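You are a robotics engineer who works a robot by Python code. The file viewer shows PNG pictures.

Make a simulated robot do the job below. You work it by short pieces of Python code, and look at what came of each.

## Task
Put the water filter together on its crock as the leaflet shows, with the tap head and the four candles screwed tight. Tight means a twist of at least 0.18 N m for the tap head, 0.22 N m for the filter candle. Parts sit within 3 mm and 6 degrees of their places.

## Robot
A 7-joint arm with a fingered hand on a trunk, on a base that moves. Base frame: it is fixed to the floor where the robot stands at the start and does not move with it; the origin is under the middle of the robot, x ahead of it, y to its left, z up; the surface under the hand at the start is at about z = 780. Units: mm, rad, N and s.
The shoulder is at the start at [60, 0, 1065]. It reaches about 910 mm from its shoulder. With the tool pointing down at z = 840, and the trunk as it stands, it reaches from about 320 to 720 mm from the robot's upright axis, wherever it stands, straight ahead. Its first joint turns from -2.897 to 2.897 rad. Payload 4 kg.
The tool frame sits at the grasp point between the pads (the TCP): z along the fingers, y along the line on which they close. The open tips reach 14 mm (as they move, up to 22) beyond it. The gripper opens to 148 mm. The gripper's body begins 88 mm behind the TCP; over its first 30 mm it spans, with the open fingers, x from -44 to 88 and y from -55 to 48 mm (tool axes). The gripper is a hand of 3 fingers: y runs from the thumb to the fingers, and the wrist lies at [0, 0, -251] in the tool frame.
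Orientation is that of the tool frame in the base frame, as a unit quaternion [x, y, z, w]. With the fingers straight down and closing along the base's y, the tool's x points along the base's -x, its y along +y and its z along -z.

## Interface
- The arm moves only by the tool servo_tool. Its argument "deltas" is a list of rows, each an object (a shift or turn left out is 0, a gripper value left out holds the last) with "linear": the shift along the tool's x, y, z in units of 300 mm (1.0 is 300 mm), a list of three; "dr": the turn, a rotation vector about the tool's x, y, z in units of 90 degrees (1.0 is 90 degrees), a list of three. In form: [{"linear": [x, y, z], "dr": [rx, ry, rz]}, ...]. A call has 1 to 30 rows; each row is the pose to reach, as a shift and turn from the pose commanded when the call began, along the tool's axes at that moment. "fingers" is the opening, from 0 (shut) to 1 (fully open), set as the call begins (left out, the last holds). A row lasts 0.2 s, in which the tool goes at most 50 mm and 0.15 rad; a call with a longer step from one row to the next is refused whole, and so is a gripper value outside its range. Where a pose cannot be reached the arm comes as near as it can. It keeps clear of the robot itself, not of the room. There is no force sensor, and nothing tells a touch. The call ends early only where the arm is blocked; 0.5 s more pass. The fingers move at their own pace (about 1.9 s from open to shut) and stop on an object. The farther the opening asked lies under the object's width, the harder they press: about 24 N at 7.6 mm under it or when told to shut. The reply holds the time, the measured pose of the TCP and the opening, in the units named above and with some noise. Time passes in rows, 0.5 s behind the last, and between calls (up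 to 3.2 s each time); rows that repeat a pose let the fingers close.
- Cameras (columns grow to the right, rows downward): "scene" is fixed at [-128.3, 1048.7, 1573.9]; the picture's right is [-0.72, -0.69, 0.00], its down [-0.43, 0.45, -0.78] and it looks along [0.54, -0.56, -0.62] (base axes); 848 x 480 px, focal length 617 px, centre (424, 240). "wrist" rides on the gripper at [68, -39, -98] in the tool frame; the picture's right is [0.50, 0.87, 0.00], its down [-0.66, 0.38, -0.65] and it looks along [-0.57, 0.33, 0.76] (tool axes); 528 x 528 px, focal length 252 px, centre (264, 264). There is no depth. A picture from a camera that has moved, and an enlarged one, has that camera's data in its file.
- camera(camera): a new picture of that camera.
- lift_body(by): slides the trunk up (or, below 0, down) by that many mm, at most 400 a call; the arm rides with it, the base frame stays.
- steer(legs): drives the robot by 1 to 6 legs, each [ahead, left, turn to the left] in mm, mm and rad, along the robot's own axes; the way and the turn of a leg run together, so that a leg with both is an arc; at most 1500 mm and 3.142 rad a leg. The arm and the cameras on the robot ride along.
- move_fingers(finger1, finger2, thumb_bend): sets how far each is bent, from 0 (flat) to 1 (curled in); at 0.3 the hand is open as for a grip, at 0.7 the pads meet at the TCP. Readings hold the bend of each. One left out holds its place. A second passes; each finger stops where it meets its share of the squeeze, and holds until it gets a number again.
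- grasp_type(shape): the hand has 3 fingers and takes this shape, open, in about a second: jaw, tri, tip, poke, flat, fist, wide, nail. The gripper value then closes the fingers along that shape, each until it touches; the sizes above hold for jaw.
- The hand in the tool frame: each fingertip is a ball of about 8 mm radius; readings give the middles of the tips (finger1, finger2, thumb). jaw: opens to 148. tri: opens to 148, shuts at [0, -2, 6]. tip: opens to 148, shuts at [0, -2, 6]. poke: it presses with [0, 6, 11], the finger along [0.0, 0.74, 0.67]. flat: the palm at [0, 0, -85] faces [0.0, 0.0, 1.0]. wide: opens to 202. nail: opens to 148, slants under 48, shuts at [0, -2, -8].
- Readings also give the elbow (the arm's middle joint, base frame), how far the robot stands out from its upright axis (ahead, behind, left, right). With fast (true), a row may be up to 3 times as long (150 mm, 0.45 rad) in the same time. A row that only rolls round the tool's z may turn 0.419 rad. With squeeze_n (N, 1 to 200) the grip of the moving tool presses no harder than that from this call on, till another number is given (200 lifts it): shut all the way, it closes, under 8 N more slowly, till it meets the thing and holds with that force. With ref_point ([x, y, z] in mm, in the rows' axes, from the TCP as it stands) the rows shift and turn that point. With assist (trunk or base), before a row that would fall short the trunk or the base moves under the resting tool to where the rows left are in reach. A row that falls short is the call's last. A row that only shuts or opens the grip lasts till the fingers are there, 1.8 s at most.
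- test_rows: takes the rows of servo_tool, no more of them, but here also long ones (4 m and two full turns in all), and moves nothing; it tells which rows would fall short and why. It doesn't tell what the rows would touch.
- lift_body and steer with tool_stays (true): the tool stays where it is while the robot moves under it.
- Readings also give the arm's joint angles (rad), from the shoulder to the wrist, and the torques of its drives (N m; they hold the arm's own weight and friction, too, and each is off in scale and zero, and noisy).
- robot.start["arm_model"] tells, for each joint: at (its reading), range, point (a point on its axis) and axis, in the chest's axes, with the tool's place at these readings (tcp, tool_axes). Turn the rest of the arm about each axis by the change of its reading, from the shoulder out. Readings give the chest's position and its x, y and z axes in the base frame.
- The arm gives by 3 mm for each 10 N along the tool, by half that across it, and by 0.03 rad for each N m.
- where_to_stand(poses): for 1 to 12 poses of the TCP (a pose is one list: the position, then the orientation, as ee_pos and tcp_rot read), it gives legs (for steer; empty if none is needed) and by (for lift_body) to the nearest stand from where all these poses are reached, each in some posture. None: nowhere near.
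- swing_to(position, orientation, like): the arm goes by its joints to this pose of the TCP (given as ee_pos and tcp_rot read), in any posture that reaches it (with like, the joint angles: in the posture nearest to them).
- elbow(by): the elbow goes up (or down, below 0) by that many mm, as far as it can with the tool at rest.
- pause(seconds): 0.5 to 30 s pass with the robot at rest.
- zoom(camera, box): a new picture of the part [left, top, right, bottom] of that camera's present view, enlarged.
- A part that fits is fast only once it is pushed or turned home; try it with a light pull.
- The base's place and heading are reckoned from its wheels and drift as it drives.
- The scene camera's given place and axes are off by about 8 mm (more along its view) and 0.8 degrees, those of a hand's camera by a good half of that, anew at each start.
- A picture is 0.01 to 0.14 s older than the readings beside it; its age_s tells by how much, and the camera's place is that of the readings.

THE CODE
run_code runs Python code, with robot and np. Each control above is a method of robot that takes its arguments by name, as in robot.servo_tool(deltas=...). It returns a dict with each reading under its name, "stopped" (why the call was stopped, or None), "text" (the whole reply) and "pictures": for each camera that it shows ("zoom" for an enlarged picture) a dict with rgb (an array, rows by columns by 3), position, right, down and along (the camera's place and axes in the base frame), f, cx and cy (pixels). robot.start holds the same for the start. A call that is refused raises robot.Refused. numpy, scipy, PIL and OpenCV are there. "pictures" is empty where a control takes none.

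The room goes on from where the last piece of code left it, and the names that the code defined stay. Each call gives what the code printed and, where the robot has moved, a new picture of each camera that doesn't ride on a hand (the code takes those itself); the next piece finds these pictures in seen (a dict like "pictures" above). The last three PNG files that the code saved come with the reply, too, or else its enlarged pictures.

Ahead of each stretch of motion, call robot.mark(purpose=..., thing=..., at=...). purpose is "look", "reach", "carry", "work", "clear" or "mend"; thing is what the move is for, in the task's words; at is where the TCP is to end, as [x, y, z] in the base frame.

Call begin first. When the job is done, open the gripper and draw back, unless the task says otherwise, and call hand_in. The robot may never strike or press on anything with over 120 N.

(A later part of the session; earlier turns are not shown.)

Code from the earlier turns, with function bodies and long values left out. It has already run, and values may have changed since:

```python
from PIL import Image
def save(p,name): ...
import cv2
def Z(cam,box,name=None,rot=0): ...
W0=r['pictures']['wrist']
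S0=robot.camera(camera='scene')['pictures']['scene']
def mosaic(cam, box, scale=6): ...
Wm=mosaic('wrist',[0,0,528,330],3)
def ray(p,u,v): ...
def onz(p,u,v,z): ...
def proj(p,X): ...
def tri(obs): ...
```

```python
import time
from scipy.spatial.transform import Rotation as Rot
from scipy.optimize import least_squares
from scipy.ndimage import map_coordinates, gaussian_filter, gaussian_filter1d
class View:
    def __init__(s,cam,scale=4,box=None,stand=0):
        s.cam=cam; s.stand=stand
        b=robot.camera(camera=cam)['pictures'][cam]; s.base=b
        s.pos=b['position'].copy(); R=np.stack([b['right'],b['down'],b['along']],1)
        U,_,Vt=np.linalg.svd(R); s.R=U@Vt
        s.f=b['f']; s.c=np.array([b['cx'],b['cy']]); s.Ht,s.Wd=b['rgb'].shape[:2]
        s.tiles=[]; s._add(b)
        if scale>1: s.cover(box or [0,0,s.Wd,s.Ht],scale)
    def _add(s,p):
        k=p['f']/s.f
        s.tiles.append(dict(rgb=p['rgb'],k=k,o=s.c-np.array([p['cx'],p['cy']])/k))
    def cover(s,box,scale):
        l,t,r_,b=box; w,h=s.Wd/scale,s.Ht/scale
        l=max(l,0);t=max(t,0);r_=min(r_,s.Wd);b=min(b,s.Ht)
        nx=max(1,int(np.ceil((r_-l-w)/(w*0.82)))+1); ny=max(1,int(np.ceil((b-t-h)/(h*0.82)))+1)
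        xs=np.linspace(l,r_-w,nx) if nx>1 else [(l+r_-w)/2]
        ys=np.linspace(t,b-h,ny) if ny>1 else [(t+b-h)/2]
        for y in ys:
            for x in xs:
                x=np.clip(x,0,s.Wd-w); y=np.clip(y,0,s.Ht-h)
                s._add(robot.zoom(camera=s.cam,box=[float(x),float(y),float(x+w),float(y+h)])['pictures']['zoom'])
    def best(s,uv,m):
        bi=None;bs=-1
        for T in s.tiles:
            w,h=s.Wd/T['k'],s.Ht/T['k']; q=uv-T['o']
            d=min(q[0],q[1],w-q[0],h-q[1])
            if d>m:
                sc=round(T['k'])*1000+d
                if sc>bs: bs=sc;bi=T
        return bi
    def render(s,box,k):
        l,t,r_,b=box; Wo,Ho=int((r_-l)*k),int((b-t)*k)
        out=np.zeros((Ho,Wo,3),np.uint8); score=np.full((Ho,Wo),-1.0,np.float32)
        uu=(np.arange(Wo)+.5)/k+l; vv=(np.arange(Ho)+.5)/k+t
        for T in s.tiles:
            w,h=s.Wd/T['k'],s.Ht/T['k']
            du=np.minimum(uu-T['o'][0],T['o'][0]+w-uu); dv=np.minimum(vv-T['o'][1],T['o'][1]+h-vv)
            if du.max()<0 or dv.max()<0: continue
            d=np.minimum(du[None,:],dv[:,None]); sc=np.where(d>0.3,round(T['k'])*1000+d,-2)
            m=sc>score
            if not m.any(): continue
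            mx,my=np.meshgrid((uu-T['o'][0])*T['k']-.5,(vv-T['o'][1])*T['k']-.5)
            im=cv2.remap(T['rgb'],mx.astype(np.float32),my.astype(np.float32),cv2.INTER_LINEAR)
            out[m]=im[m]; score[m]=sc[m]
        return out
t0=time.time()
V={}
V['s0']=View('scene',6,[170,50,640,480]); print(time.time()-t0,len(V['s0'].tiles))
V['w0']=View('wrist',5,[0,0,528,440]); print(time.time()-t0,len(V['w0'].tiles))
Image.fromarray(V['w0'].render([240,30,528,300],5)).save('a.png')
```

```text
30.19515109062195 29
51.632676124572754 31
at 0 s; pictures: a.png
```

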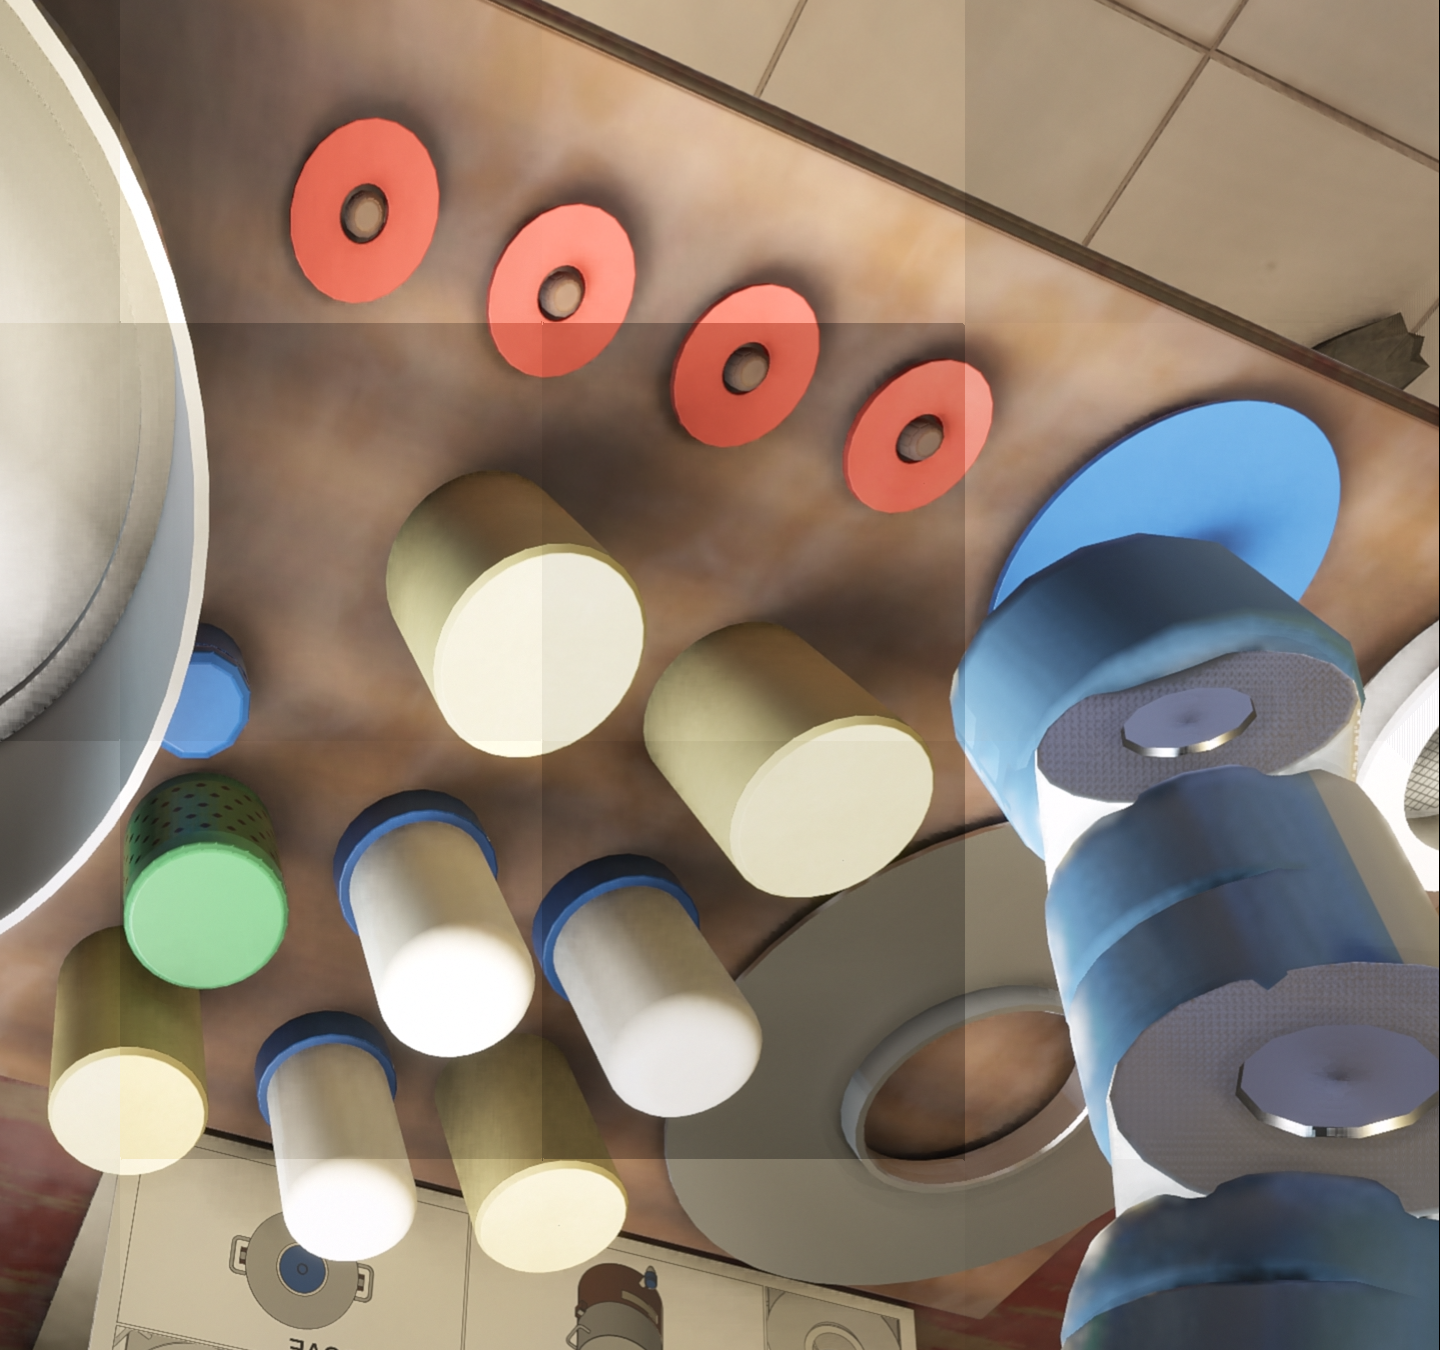

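```python
# parameters
P={}
for k in ['sx','sy','sz','srx','sry','srz','wx','wy','wz','wrx','wry','wrz']: P[k]=0.
PRI={'sx':(0,6),'sy':(0,6),'sz':(0,12),'srx':(0,10),'sry':(0,10),'srz':(0,10),'wx':(0,3),'wy':(0,3),'wz':(0,5),'wrx':(0,6),'wry':(0,6),'wrz':(0,6)}  # mm, mrad
def standT(st,P):
    # maps reported (odometry) frame -> world
    if st==0: return np.eye(3),np.zeros(3)
    a=P[f'b{st}a']*1e-3; R=np.array([[np.cos(a),-np.sin(a),0],[np.sin(a),np.cos(a),0],[0,0,1]])
    c=np.array([400.,500,0])
    return R,c-R@c+np.array([P[f'b{st}x'],P[f'b{st}y'],P.get(f'b{st}z',0)])
def campose(vn,P):
    v=V[vn]; c=v.cam[0]
    pos=v.pos+v.R@np.array([P[c+'x'],P[c+'y'],P[c+'z']])
    R=v.R@Rot.from_rotvec(np.array([P[c+'rx'],P[c+'ry'],P[c+'rz']])*1e-3).as_matrix()
    if c=='w':
        if vn+'_x' in P:
            pos=pos+np.array([P[vn+'_x'],P[vn+'_y'],P[vn+'_z']])
            R=Rot.from_rotvec(np.array([P[vn+'_rx'],P[vn+'_ry'],P[vn+'_rz']])*1e-3).as_matrix()@R
        Rb,tb=standT(v.stand,P); pos=Rb@pos+tb; R=Rb@R
    return pos,R
def addnoise(vn,sp=0.4,sr=1.5):
    for k in 'xyz':
        P[f'{vn}_{k}']=0.;P[f'{vn}_r{k}']=0.;PRI[f'{vn}_{k}']=(0,sp);PRI[f'{vn}_r{k}']=(0,sr)
def pj(vn,X,P_=None,cp=None):
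    pos,R=cp or campose(vn,P_ or P); q=(np.asarray(X,float)-pos)@R
    return q[...,:2]/q[...,2:]*V[vn].f+V[vn].c
def rayv(vn,uv,cp=None):
    pos,R=cp or campose(vn,P); uv=np.asarray(uv,float)
    d=np.concatenate([(uv-V[vn].c)/V[vn].f,np.ones(uv.shape[:-1]+(1,))],-1)@R.T
    return pos,d
def atz(vn,uv,z):
    pos,d=rayv(vn,uv); return pos+d*((z-pos[2])/d[...,2:])
def triv(obs):
    A=np.zeros((3,3));b=np.zeros(3);L=[]
    for vn,uv in obs:
        pos,d=rayv(vn,uv);d=d/np.linalg.norm(d);M=np.eye(3)-np.outer(d,d);A+=M;b+=M@pos;L.append((pos,d))
    X=np.linalg.solve(A,b); return X,np.array([np.linalg.norm(np.cross(X-p,d)) for p,d in L])
def solve(fun,keys,loss='linear',fs=1.0,cov=False):
    keys=list(dict.fromkeys(keys)); x0=np.array([P[k] for k in keys]); pk=[k for k in keys if k in PRI]
    def f(x):
        Q=dict(P);Q.update(zip(keys,x)); r=fun(Q)
        if loss=='cauchy': r=np.sign(r)*fs*np.sqrt(np.log1p((r/fs)**2))
        return np.concatenate([r,[(Q[k]-PRI[k][0])/PRI[k][1] for k in pk],(x-x0)*1e-3])
    s=least_squares(f,x0,method='lm' if True else 'trf',diff_step=None,x_scale=1.0,max_nfev=40*len(keys))
    P.update(zip(keys,map(float,s.x)))
    C=np.linalg.inv(s.jac.T@s.jac)
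    return dict(zip(keys,np.sqrt(np.diag(C))))
wp=np.array([(365,210),(562,290),(747,365),(920,436),(540,653),(833,810),(127,1113),(552,1219),(205,918)])/5+[240,30]
sp=np.array([(1055,779),(993,867),(926,959),(855,1059),(793,652),(620,799),(401,436),(162,659),(560,552)])/6+[380,85]
nms=['W1','W2','W3','W4','S1','S2','S3','S4','G']
zk=['zW']*4+['zS']*4+['zG']
for n,a,b,z in zip(nms,wp,sp,zk):
    X,_=triv([('w0',a),('s0',b)]); P[n+'x'],P[n+'y'],P[z]=X
def f0(Q):
    X=np.array([[Q[n+'x'],Q[n+'y'],Q[z]] for n,z in zip(nms,zk)])
    return np.concatenate([(pj('w0',X,Q)-wp).ravel(),(pj('s0',X,Q)-sp).ravel()])/0.4
CK=list(PRI.keys())
sd=solve(f0,CK+[n+c for n in nms for c in 'xy']+zk)
print(f0(P)*0.4)
print({k:(round(P[k],1),round(float(sd[k]),1)) for k in sd})
```

```text
[ 0.  -0.1  0.  -0.1 -0.  -0.  -0.  -0.1 -0.   0.3 -0.   0.1  0.   0.1
  0.  -0.1  0.  -0.2 -0.1 -0.1 -0.1 -0.1 -0.1  0.1 -0.1 -0.   0.5  0.2
  0.1  0.1  0.1 -0.  -0.1 -0.1 -0.2 -0.2]
{'sx': (4.8, 5.2), 'sy': (2.2, 5.0), 'sz': (-2.4, 10.7), 'srx': (4.5, 4.0), 'sry': (9.2, 4.6), 'srz': (14.6, 5.0), 'wx': (-0.2, 3.0), 'wy': (1.2, 2.9), 'wz': (1.6, 4.6), 'wrx': (3.2, 4.8), 'wry': (-0.3, 5.5), 'wrz': (-0.3, 4.6), 'W1x': (386.1, 4.2), 'W1y': (93.0, 3.6), 'W2x': (373.2, 4.1), 'W2y': (150.1, 3.5), 'W3x': (360.4, 4.1), 'W3y': (207.3, 3.6), 'W4x': (347.6, 4.2), 'W4y': (264.5, 3.7), 'S1x': (440.9, 4.1), 'S1y': (179.9, 3.5), 'S2x': (431.8, 4.1), 'S2y': (284.0, 3.8), 'S3x': (631.0, 5.1), 'S3y': (162.7, 3.8), 'S4x': (594.4, 4.8), 'S4y': (325.2, 4.2), 'Gx': (563.5, 4.8), 'Gy': (153.4, 3.7), 'zW': (812.5, 5.9), 'zS': (883.3, 5.3), 'zG': (858.5, 5.8)}
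at 0 s; pictures: none, as the robot has not moved
```

```python
# circles: name -> (xkey,ykey,zkey,rkey,arc) arc: 'all','near','far'
C={}
def circ(n,o,z,r,arc='all'): C[n]=(o+'x',o+'y',z,r,arc)
def cpts(n,ang,Q):
    x,y,z,r,_=C[n]; return np.stack([Q[x]+Q[r]*np.cos(ang),Q[y]+Q[r]*np.sin(ang),np.full(len(ang),Q[z])],1)
def cang(n,vn,N=72):
    pos,_=campose(vn,P); a0=np.arctan2(pos[1]-P[C[n][1]],pos[0]-P[C[n][0]]); arc=C[n][4]
    if arc=='all': return a0+np.linspace(0,2*np.pi,N,endpoint=False)
    if arc=='near': return a0+np.linspace(-1.25,1.25,N//2)
    if arc=='far': return a0+np.pi+np.linspace(-1.35,1.35,N//2)
def overlay(vn,box,k,names=None,pts=None,fn='a.png',E_=None):
    im=V[vn].render(box,k).copy(); o=np.array(box[:2])
    for n in (names if names is not None else C):
        X=cpts(n,cang(n,vn,72),P); pos,R=campose(vn,P)
        if ((X-pos)@R[:,2]).min()<5: continue
        for q in (pj(vn,X)-o)*k-.5:
            if abs(q).max()<5000: cv2.circle(im,(int(round(q[0])),int(round(q[1]))),1,(255,0,255),-1)
    if E_:
        for (v_,n),uv in E_.items():
            if v_==vn:
                for q in (uv-o)*k-.5: cv2.circle(im,(int(round(q[0])),int(round(q[1]))),1,(0,255,0),-1)
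    if pts is not None:
        for q in (pj(vn,np.atleast_2d(pts))-o)*k-.5: cv2.drawMarker(im,(int(round(q[0])),int(round(q[1]))),(0,255,255),cv2.MARKER_CROSS,9,1)
    Image.fromarray(im).save(fn)
def circ_from(vn,uvs,z):
    X=atz(vn,np.array(uvs,float),z)[:,:2]
    A=np.c_[2*X,np.ones(len(X))]; s=np.linalg.lstsq(A,(X**2).sum(1),rcond=None)[0]
    r=np.sqrt(s[2]+s[0]**2+s[1]**2); return np.array([s[0],s[1],r,np.std(np.linalg.norm(X-s[:2],axis=1))])
sC=lambda pts:np.array(pts)/6+[380,85]; sA=lambda pts:np.array(pts)/6+[310,230]; sB=lambda pts:np.array(pts)/6+[180,270]
wR=lambda pts:np.array(pts)/5+[240,30]; wM=lambda pts:np.array(pts)/3
print('washer',circ_from('w0',wR([(291,220),(439,200),(375,118),(355,303)]),P['zW']))
print('sleeve top',circ_from('w0',wR([(440,670),(644,635),(560,553),(522,757)]),P['zS']))
for z in [780,785,790,795,800]:
    print(z,'sleeve bottom',circ_from('s0',sC([(526,1010),(560,1046),(612,1059),(665,1047),(694,1015)]),z),circ_from('w0',wR([(645,730),(675,660),(745,622),(795,640)]),z))
for z in [920,930,940,950]:
    print(z,'pot',circ_from('s0',sC([(686,200),(980,69),(1331,235),(1035,366)]),z),circ_from('w0',wM([(125,200),(845,400),(570,691),(195,440),(760,100)]),z))
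for z in [805,815,825]:
    print(z,'collar',circ_from('s0',sA([(314,310),(475,195),(627,295),(468,400)]),z),circ_from('w0',wR([(856,1120),(940,1192),(1020,997),(920,1030)]),z))
    print(z,'lid',circ_from('s0',sA([(490,84),(857,325),(450,607),(105,275)]),z),circ_from('w0',wR([(664,1150),(830,1285),(1000,823),(760,955)]),z))
    print(z,'cap',circ_from('s0',sA([(958,360),(1105,260),(1276,372),(1125,477)]),z),circ_from('w0',wR([(1340,490),(1245,401),(1100,465),(1000,590)]),z))
```

```text
washer [386.9  93.5  19.4   0.1]
sleeve top [441.9 181.2  26.8   0. ]
780 sleeve bottom [445.9 263.7  28.5   0.2] [433.8 295.6  28.    0.3]
785 sleeve bottom [442.2 268.6  28.4   0.2] [433.4 292.6  27.7   0.3]
790 sleeve bottom [438.6 273.6  28.2   0.2] [433.  289.6  27.4   0.3]
795 sleeve bottom [434.9 278.5  28.    0.2] [432.6 286.6  27.1   0.3]
800 sleeve bottom [431.3 283.5  27.8   0.2] [432.2 283.6  26.8   0.3]
920 pot [533.5 -71.6 120.7   0.2] [514.3 -28.7 126.2   0.9]
930 pot [523.3 -54.5 118.9   0.2] [510.5 -26.9 122.1   0.8]
940 pot [513.1 -37.3 117.    0.2] [506.8 -25.2 118.    0.8]
950 pot [502.9 -20.2 115.2   0.2] [503.  -23.4 113.9   0.8]
805 collar [505.8 467.6  48.2   0.5] [495.7 503.1  52.3   1.3]
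805 lid [495.6 476.9 118.7   0.1] [494.  488.6 121.7   0.3]
805 cap [338.5 356.8  48.2   0.1] [335.6 368.9  48.8   0.5]
815 collar [497.5 475.1  47.6   0.5] [493.3 491.9  51.1   1.2]
815 lid [487.4 484.3 117.1   0.1] [491.7 477.7 118.8   0.3]
815 cap [332.4 365.8  47.6   0.1] [337.1 360.8  47.6   0.5]
825 collar [489.2 482.7  47.    0.5] [491.  480.6  49.9   1.2]
825 lid [479.2 491.7 115.6   0.1] [489.4 466.8 116.    0.3]
825 cap [326.2 374.8  46.9   0.1] [338.5 352.7  46.5   0.5]
at 0 s; pictures: none, as the robot has not moved
```

```python
P.update(zb=800.,rW=19.4,rWh=6.,rSt=26.6,rS=28.,zS2=P['zS']-2,rGt=21.5,Px=503.5,Py=-23.,zP=949.,rPo=115.,rPi=112.5,Lx=492.,Ly=481.,zL=812.,rL=118.5,zLc=824.,rLco=48.,rLci=45.,Kx=335.,Ky=363.,zK=812.,rK=47.8,zCb=817.,rCb=26.5,rC=23.)
for i in '1234':
    circ('W'+i,'W'+i,'zW','rW'); circ('Wh'+i,'W'+i,'zW','rWh','near'); circ('St'+i,'S'+i,'zS','rSt'); circ('Sb'+i,'S'+i,'zb','rS','near')
print(circ_from('s0',sC([(296,935),(330,973),(378,984),(430,971),(461,935)]),800), circ_from('w0',wR([(535,935),(565,878),(630,855),(680,875)]),800))
for nm,pts in [('C1',[(296,935),(330,973),(378,984),(430,971),(461,935)])]:
    P[nm+'x'],P[nm+'y']=circ_from('s0',sC(pts),800)[:2]
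P['C2x'],P['C2y']=circ_from('w0',wR([(334,865),(360,815),(420,790),(470,805)]),800)[:2]
P['C3x'],P['C3y']=circ_from('w0',wR([(256,1070),(280,1028),(330,1011),(375,1027)]),800)[:2]
P['C4x'],P['C4y']=circ_from('s0',sC([(563,325),(590,351),(632,360),(672,352)]),800)[:2]
for i in '1234': circ('Cb'+i,'C'+i,'zb','rCb','near'); circ('Ct'+i,'C'+i,'zCb','rCb','near')
circ('Gt','G','zG','rGt'); circ('Po','P','zP','rPo'); circ('Pi','P','zP','rPi'); circ('L','L','zL','rL'); circ('Lco','L','zLc','rLco'); circ('Lci','L','zLc','rLci'); circ('K','K','zK','rK')
def edges(vn,n,w,N=72,thr=6,pol=0,mask=None):
    v=V[vn]; ang=cang(n,vn,N); pos,R=campose(vn,P); X=cpts(n,ang,P)
    if ((X-pos)@R[:,2]).min()<5: 
        ang=ang[((X-pos)@R[:,2])>20]; X=cpts(n,ang,P)
    if len(ang)==0: return np.zeros((0,2))
    uv=pj(vn,X); t=pj(vn,cpts(n,ang+1e-3,P))-uv; t/=np.linalg.norm(t,axis=1)[:,None]
    nr=np.stack([t[:,1],-t[:,0]],1); cen=pj(vn,[P[C[n][0]],P[C[n][1]],P[C[n][2]]]); nr*=np.sign(((uv-cen)*nr).sum(1))[:,None]
    out=[]
    for q,nn,tt,XX in zip(uv,nr,t,X):
        if mask is not None and not mask(vn,n,q,XX): continue
        T=v.best(q,w+1.2)
        if T is None: continue
        k=T['k']; s=np.arange(-w*k-3,w*k+3.01,0.5)
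        c=(q-T['o'])*k-.5
        g=c[None,None]+s[:,None,None]*nn+np.array([-2,-1,0,1,2.])[None,:,None]*tt
        prof=cv2.remap(T['rgb'],g[...,0].astype(np.float32),g[...,1].astype(np.float32),cv2.INTER_LINEAR).astype(float).mean(1)
        d=gaussian_filter1d(prof,1.6,axis=0,order=1)*2
        m=np.linalg.norm(d,axis=1)
        if pol: m=m*(np.sign(d.sum(1))==pol)
        mm=m*np.exp(-0.5*(s/(w*k))**2); mm[:6]=0; mm[-6:]=0
        i=mm.argmax()
        if i<7 or i>len(s)-8: continue
        i=i-1+m[i-1:i+2].argmax()
        if m[i]<thr or m[i]<m[i-1] or m[i]<m[i+1]: continue
        den=m[i-1]-2*m[i]+m[i+1]; ds=0.5*(m[i-1]-m[i+1])/den if den<0 else 0
        out.append(q+nn*(s[i]+0.5*ds)/k)
    return np.array(out).reshape(-1,2)
def cres(vn,n,uv,Q,cp=None):
    # pixel distance of points to the projected circle
    x,y,z,r,_=C[n]; pos,R=cp or campose(vn,Q); v=V[vn]
    d=np.c_[(uv-v.c)/v.f,np.ones(len(uv))]@R.T; lam=(Q[z]-pos[2])/d[:,2]
    X=pos[:2]+d[:,:2]*lam[:,None]-[Q[x],Q[y]]; rr=np.linalg.norm(X,axis=1); e=X/rr[:,None]
    gs=[]
    for j in (0,1):
        dd=R[:,j]/v.f; dX=lam[:,None]*(dd[:2]-d[:,:2]*dd[2]/d[:,2:3]); gs.append((dX*e).sum(1))
    return (rr-Q[r])/np.hypot(*gs)
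E={}
def fE(Q,items):
    cps={}; out=[]
    for (vn,n),uv in items:
        if vn not in cps: cps[vn]=campose(vn,Q)
        out.append(cres(vn,n,uv,Q,cps[vn]))
    return np.concatenate(out)
overlay('s0',[310,85,630,380],4.5,fn='a.png'); overlay('w0',[30,0,528,300],3,fn='b.png')
```

```text
[513.2 306.2  27.8   0.3] [513.9 309.8  28.7   0.3]
at 0 s; pictures: a.png, b.png
```

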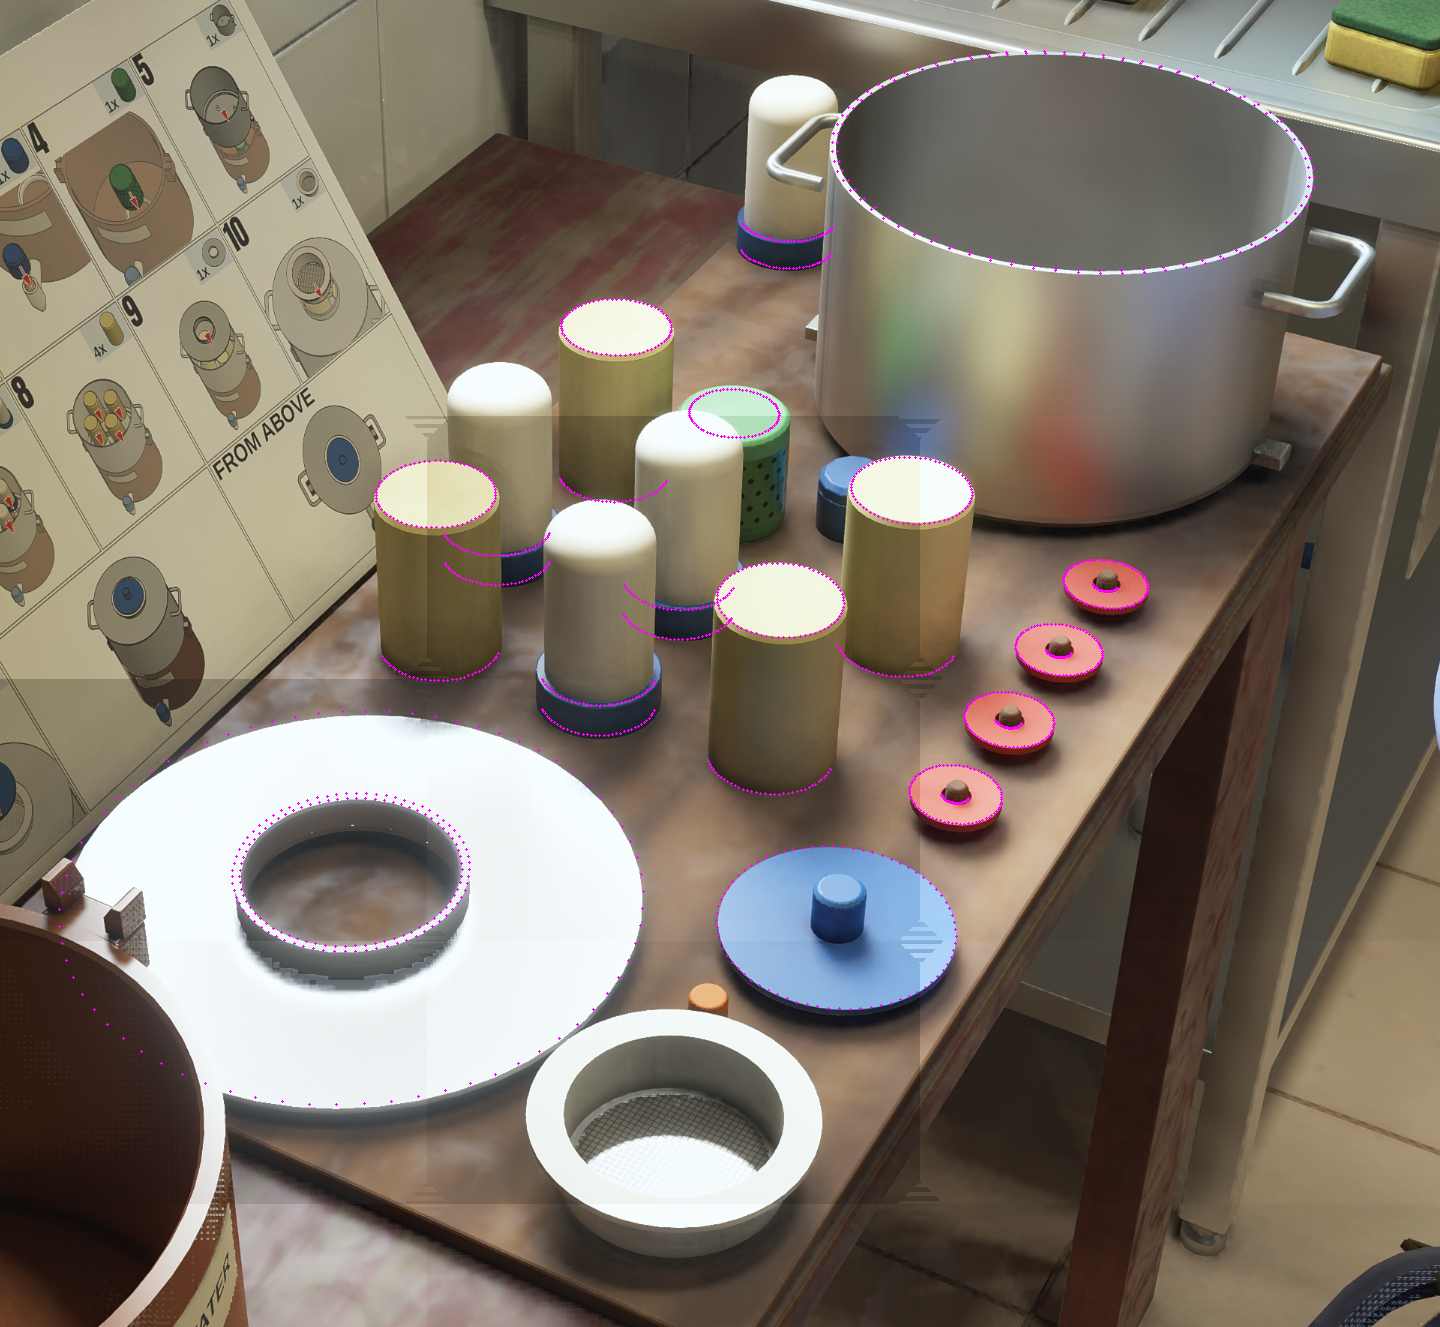

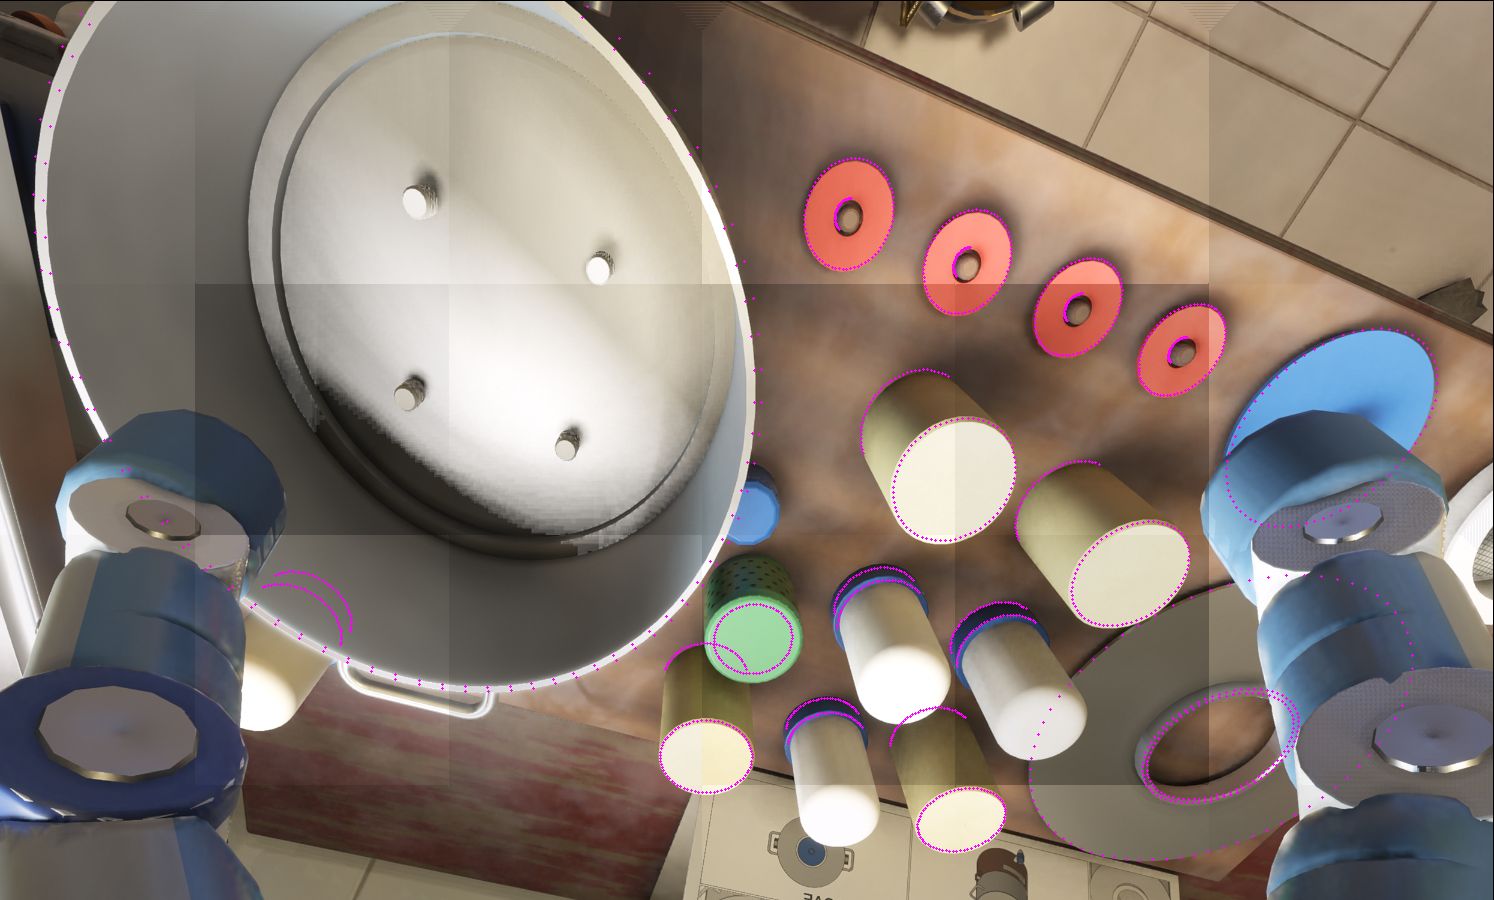

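```python
AM=robot.start['arm_model']
def fk(q):
    T=np.eye(4); pts=[]
    for i in range(7):
        a=np.array(AM['axis'][i]);p=np.array(AM['point'][i]);pts.append(T[:3,:3]@p+T[:3,3])
        R=Rot.from_rotvec(a/np.linalg.norm(a)*(q[i]-AM['at'][i])).as_matrix()
        M=np.eye(4);M[:3,:3]=R;M[:3,3]=p-R@p;T=T@M
    return T[:3,:3]@np.array(AM['tcp'])+T[:3,3],T[:3,:3]@np.array(AM['tool_axes']).T,np.array(pts)
R0=np.diag([-1.,1,-1])
def Rz(deg): return Rot.from_euler('z',deg,degrees=True).as_matrix()
def Ry(psi): return Rz(psi)@R0
def yawof(R):
    M=R@R0.T; return np.degrees(np.arctan2(M[1,0]-M[0,1],M[0,0]+M[1,1]))
LAST=robot.start; LOG=[]
CMD=[np.array([463.7,62.5,1133.]),R0.copy()]
def meas(r=None):
    r=r or LAST; return np.array(r['ee_pos'],float),Rot.from_quat(r['tcp_rot']).as_matrix()
def rep(r=None):
    r=r or LAST; p,R=meas(r)
    print('t',r['time_s'],'pos',p,'yaw %.1f'%yawof(R),'tilt(mrad)',R[:2,2]*1e3,'cmd-pos',CMD[0]-p,'w',r['width'],'stop',r['stopped'])
    print('   q',np.round(r['joint angles'],2).tolist(),'tq',list(r['joint torques']))
def torows(poses,base=None):
    p0,Rc=base or CMD
    return [{'linear':(Rc.T@(p-p0)/300).tolist(),'dr':(Rot.from_matrix(Rc.T@R).as_rotvec()/(np.pi/2)).tolist()} for p,R in poses]
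def send(poses,quiet=False,**kw):
    global LAST
    r=robot.servo_tool(deltas=torows(poses),**kw); LAST=r; LOG.append({k:v for k,v in r.items() if k!='pictures'})
    CMD[0],CMD[1]=poses[-1][0].copy(),poses[-1][1].copy()
    if r['stopped']: print('STOPPED',r['text'])
    if not quiet: rep(r)
    return r
def path(wps,v=42.,w=0.13,rad=40.,acc=2.0,vend=None):
    """wps: list of (pos,yaw_deg[,speed]) in the reported frame; corners rounded; eased speed"""
    y0=yawof(CMD[1]); Q=[np.r_[CMD[0],y0]]; sp=[]
    for W in wps:
        y=W[1] if W[1] is not None else Q[-1][3]
        Q.append(np.r_[W[0],y]); sp.append(W[2] if len(W)>2 else v)
    Q=np.array(Q); 
    sh=360*np.round((YAW[0]-y0)/360); Q[0,3]+=sh
    for i,W in enumerate(wps):
        if W[1] is None: Q[i+1,3]=Q[i,3]
    pts=[Q[0]];spd=[sp[0]]; cur=Q[0]
    def line(a,b,s):
        for t in np.linspace(0,1,60)[1:]: pts.append(a+(b-a)*t);spd.append(s)
    for i in range(1,len(Q)):
        if i<len(Q)-1:
            l1=np.linalg.norm(Q[i,:3]-Q[i-1,:3])+1e-6;l2=np.linalg.norm(Q[i+1,:3]-Q[i,:3])+1e-6
            rr=rad[i-1] if np.ndim(rad) else rad
            a=Q[i]+(Q[i-1]-Q[i])*min(rr/l1,.5); b=Q[i]+(Q[i+1]-Q[i])*min(rr/l2,.5)
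            line(cur,a,sp[i-1])
            for t in np.linspace(0,1,40)[1:]: pts.append((1-t)**2*a+2*t*(1-t)*Q[i]+t*t*b);spd.append(sp[i-1]*(1-t)+sp[i]*t)
            cur=b
        else: line(cur,Q[i],sp[i-1])
    pts=np.array(pts);spd=np.array(spd); d=np.diff(pts,axis=0)
    dt=np.maximum(np.linalg.norm(d[:,:3],axis=1)/spd[1:],np.abs(np.radians(d[:,3]))/w); T=np.r_[0,np.cumsum(dt)]
    L=T[-1]; a=min(acc,L); n=int(np.ceil(L+a)); tt=np.linspace(0,n,n*20+1)
    vv=np.clip(np.minimum(tt,n-tt)/a,0,1); ss=np.r_[0,np.cumsum((vv[1:]+vv[:-1])/2)]; ss=ss/ss[-1]*L
    S=ss[20::20]; out=np.stack([np.interp(S,T,pts[:,j]) for j in range(4)],1)
    return out
YAW=[0.]
def go(wps,fingers=None,test=False,hold=0,quiet=False,**kw):
    pk={k:kw.pop(k) for k in ['v','w','rad','acc'] if k in kw}
    o=path(wps,**pk); 
    if hold: o=np.r_[o,[o[-1]]*hold]
    poses=[(x[:3],Ry(x[3])) for x in o]
    if test:
        print(len(poses),robot.test_rows(deltas=torows(poses[::int(np.ceil(len(poses)/29))]+poses[-1:]))['text']); return
    if fingers is not None: kw['fingers']=float(np.clip(fingers/148,0,1))
    i=0
    while i<len(poses):
        j=min(len(poses),i+30)
        while abs(o[j-1,3]-YAW[0])>175: j-=1
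        r=send(poses[i:j],quiet=quiet or j<len(poses),**kw); YAW[0]=o[j-1,3]; kw.pop('fingers',None); i=j
        if r['stopped']: break
    return r
print(atz('s0',sA((944,460)),825),circ_from('s0',sA([(701,610),(893,476),(1096,622),(905,767)]),830))
go([((345,415,1005),29)],test=True)
print(path([((345,415,1005),29)]))
```

```text
[338.  440.2 825. ] [305.2 499.1  53.8   0. ]
12 every row is in reach
fingertips at the last pose, as now bent (base frame): [[263.0, 416.0, 999.0], [387.0, 484.0, 999.0], [385.0, 342.0, 999.0]]
[[ 460.7   71.3 1129.8    0.7]
 [ 451.8   97.8 1120.2    2.9]
 [ 440.   133.  1107.4    5.8]
 [ 428.1  168.2 1094.6    8.7]
 [ 416.2  203.5 1081.8   11.6]
 [ 404.4  238.8 1069.    14.5]
 [ 392.5  274.  1056.2   17.4]
 [ 380.6  309.2 1043.4   20.3]
 [ 368.7  344.5 1030.6   23.2]
 [ 356.9  379.8 1017.8   26.1]
 [ 348.   406.2 1008.2   28.3]
 [ 345.   415.  1005.    29. ]]
at 0 s; pictures: scene
```

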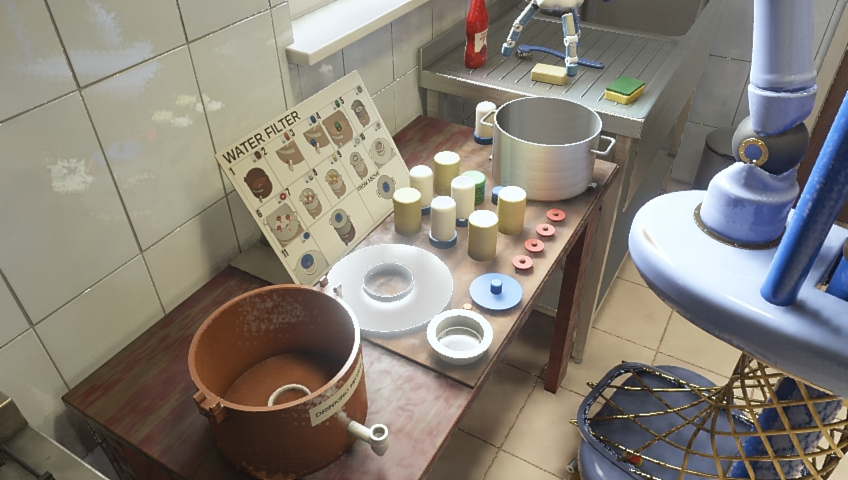

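```python
robot.mark(purpose='reach',thing='orange tap plug',at=[338,440,822])
r=go([((343,425,985),29)],fingers=34)
print(r['text'])
V['w1']=View('wrist',4,[0,0,528,440])
Image.fromarray(V['w1'].render([0,0,528,528],2.5)).save('a.png')
```

```text
t 3.0 pos [343.  423.9 986.4] yaw 28.9 tilt(mrad) [ 0.5 -1.9] cmd-pos [ 0.   1.1 -1.4] w 32.9 stop None
   q [-0.58, 0.6, 0.59, 1.47, -0.35, 1.18, -0.84] tq [0.63, -16.15, 3.0, -5.43, -0.01, 0.0, -0.02]
time_s: 3.0
ee_pos: [343.0, 423.9, 986.4]
tcp_rot: [-0.249, 0.968, -0.001, 0.0]
width: 32.9
shape: jaw
bend: [0.61, 0.61, 0.61]
fingertips: [[21.0, 12.0, 5.9], [-21.2, 12.3, 5.6], [-0.1, -24.8, 5.6]]
joint angles: [-0.585, 0.595, 0.593, 1.468, -0.347, 1.185, -0.843]
joint torques: [0.63, -16.15, 3.0, -5.43, -0.01, 0.0, -0.02]
elbow: [227.1, 136.5, 1326.6]
joints allow a turn about the tool's z of: [4.712, -2.618]
trunk travel left (down, up): [-500.0, 90.0]
robot x, y, heading: [1.6, -1.1, -0.003]
stands out: [392.0, 285.0, 486.0, 261.0]
chest position: [0.5, -0.1, 1065.4]
chest axes: [[1.0, 0.0, -0.0001], [0.0, 1.0, -0.0001], [0.0001, 0.0001, 1.0]]
at 3 s; pictures: scene, a.png
```

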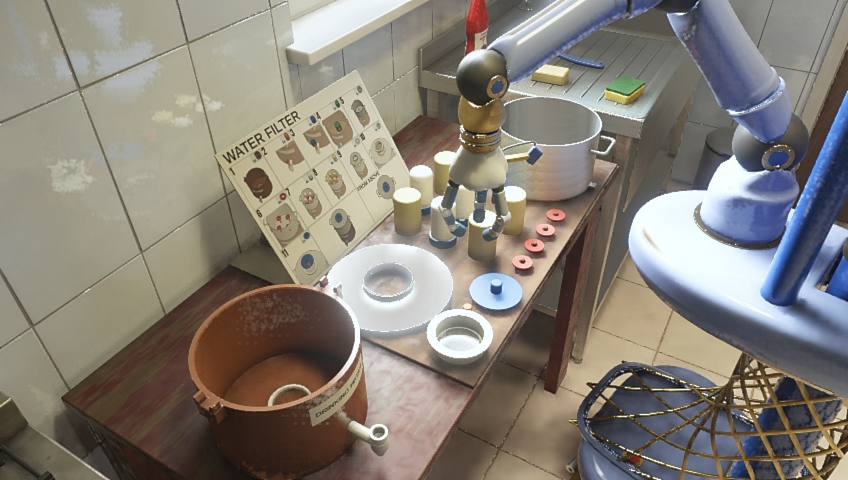

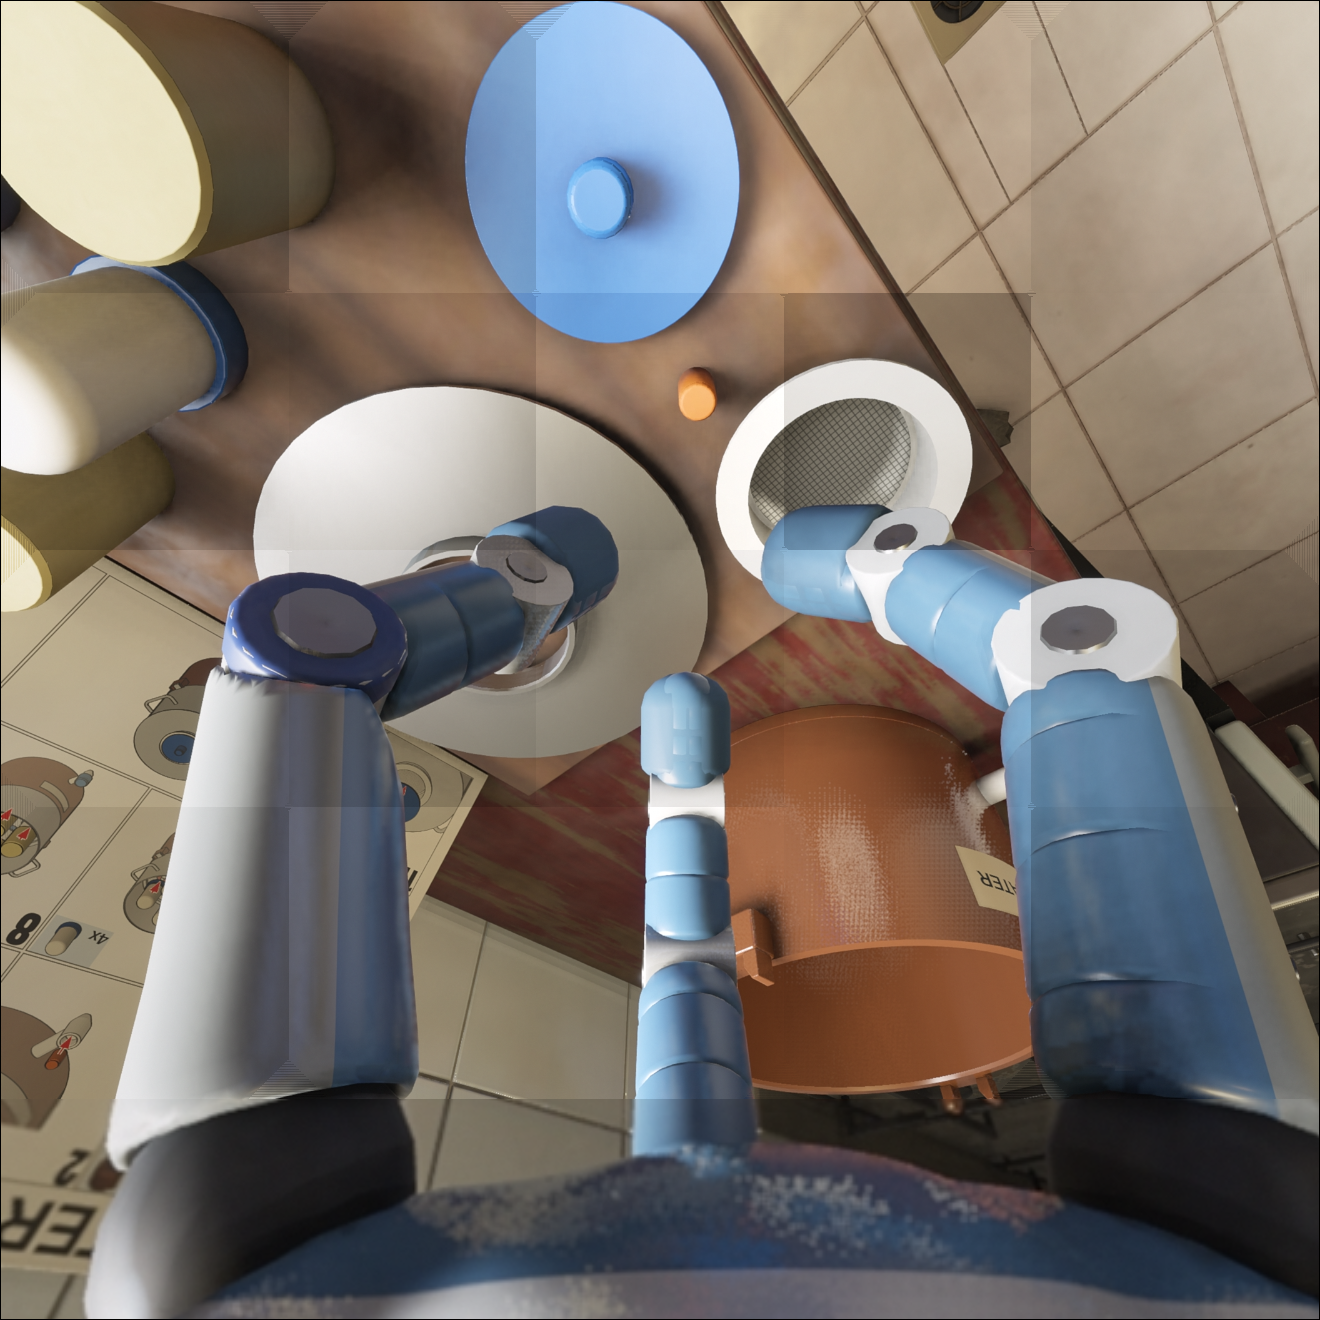

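```python
V['s1']=View('scene',6,[420,100,560,250])
Image.fromarray(V['s1'].render([420,100,560,260],8)).save('b.png')
addnoise('w0');addnoise('w1')
P.update(Tx=305.2,Ty=499.1,zT=830.,rTo=53.8,rTi=40.,Ox=338.,Oy=440.2,zO=825.,rO=6.5,rGt=24.)
circ('To','T','zT','rTo');circ('Ti','T','zT','rTi')
w1=lambda pts:np.array(pts)/2.5
print(triv([('s0',sA((944,459))),('w1',w1((697,401)))]))
print(triv([('s0',sA((1119,315))),('w1',w1((598,200)))]))
for z in [825,830,835,840,845]:
    print(z,circ_from('s0',sA([(701,610),(893,476),(1096,622),(905,767)]),z),circ_from('w1',w1([(716,490),(860,358),(972,450),(755,570)]),z))
for z in [920,930,940,950,960,970]:
    print(z,circ_from('s0',sB([(50,540),(660,84),(1080,370),(470,847),(850,735)]),z),circ_from('w1',w1([(760,958),(900,939),(1020,951),(860,1093),(760,1088),(1025,1063)]),z))
overlay('w1',[0,0,528,440],2.7,fn='a.png')
```

```text
(array([336.2, 441. , 826.6]), array([0.9, 0.9]))
(array([331.4, 367.2, 836.4]), array([0.6, 0.6]))
825 [308.2 495.4  54.2   0. ] [299.8 506.5  54.1   0.5]
830 [305.2 499.1  53.8   0. ] [299.9 503.7  53.    0.5]
835 [302.3 502.8  53.5   0. ] [299.9 500.9  52.    0.5]
840 [299.3 506.5  53.1   0. ] [300.  498.   50.9   0.5]
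845 [296.4 510.2  52.8   0. ] [300.  495.2  49.9   0.5]
920 [433.7 755.  119.6   0.2] [427.  844.4 138.6   3.1]
930 [425.  759.5 117.7   0.2] [419.4 814.8 130.2   2.9]
940 [416.3 763.9 115.9   0.2] [411.8 785.2 121.7   2.7]
950 [407.6 768.4 114.1   0.2] [404.3 755.6 113.2   2.5]
960 [398.9 772.9 112.3   0.2] [396.7 726.  104.7   2.3]
970 [390.3 777.4 110.4   0.2] [389.1 696.4  96.2   2.1]
at 3 s; pictures: b.png, a.png
```

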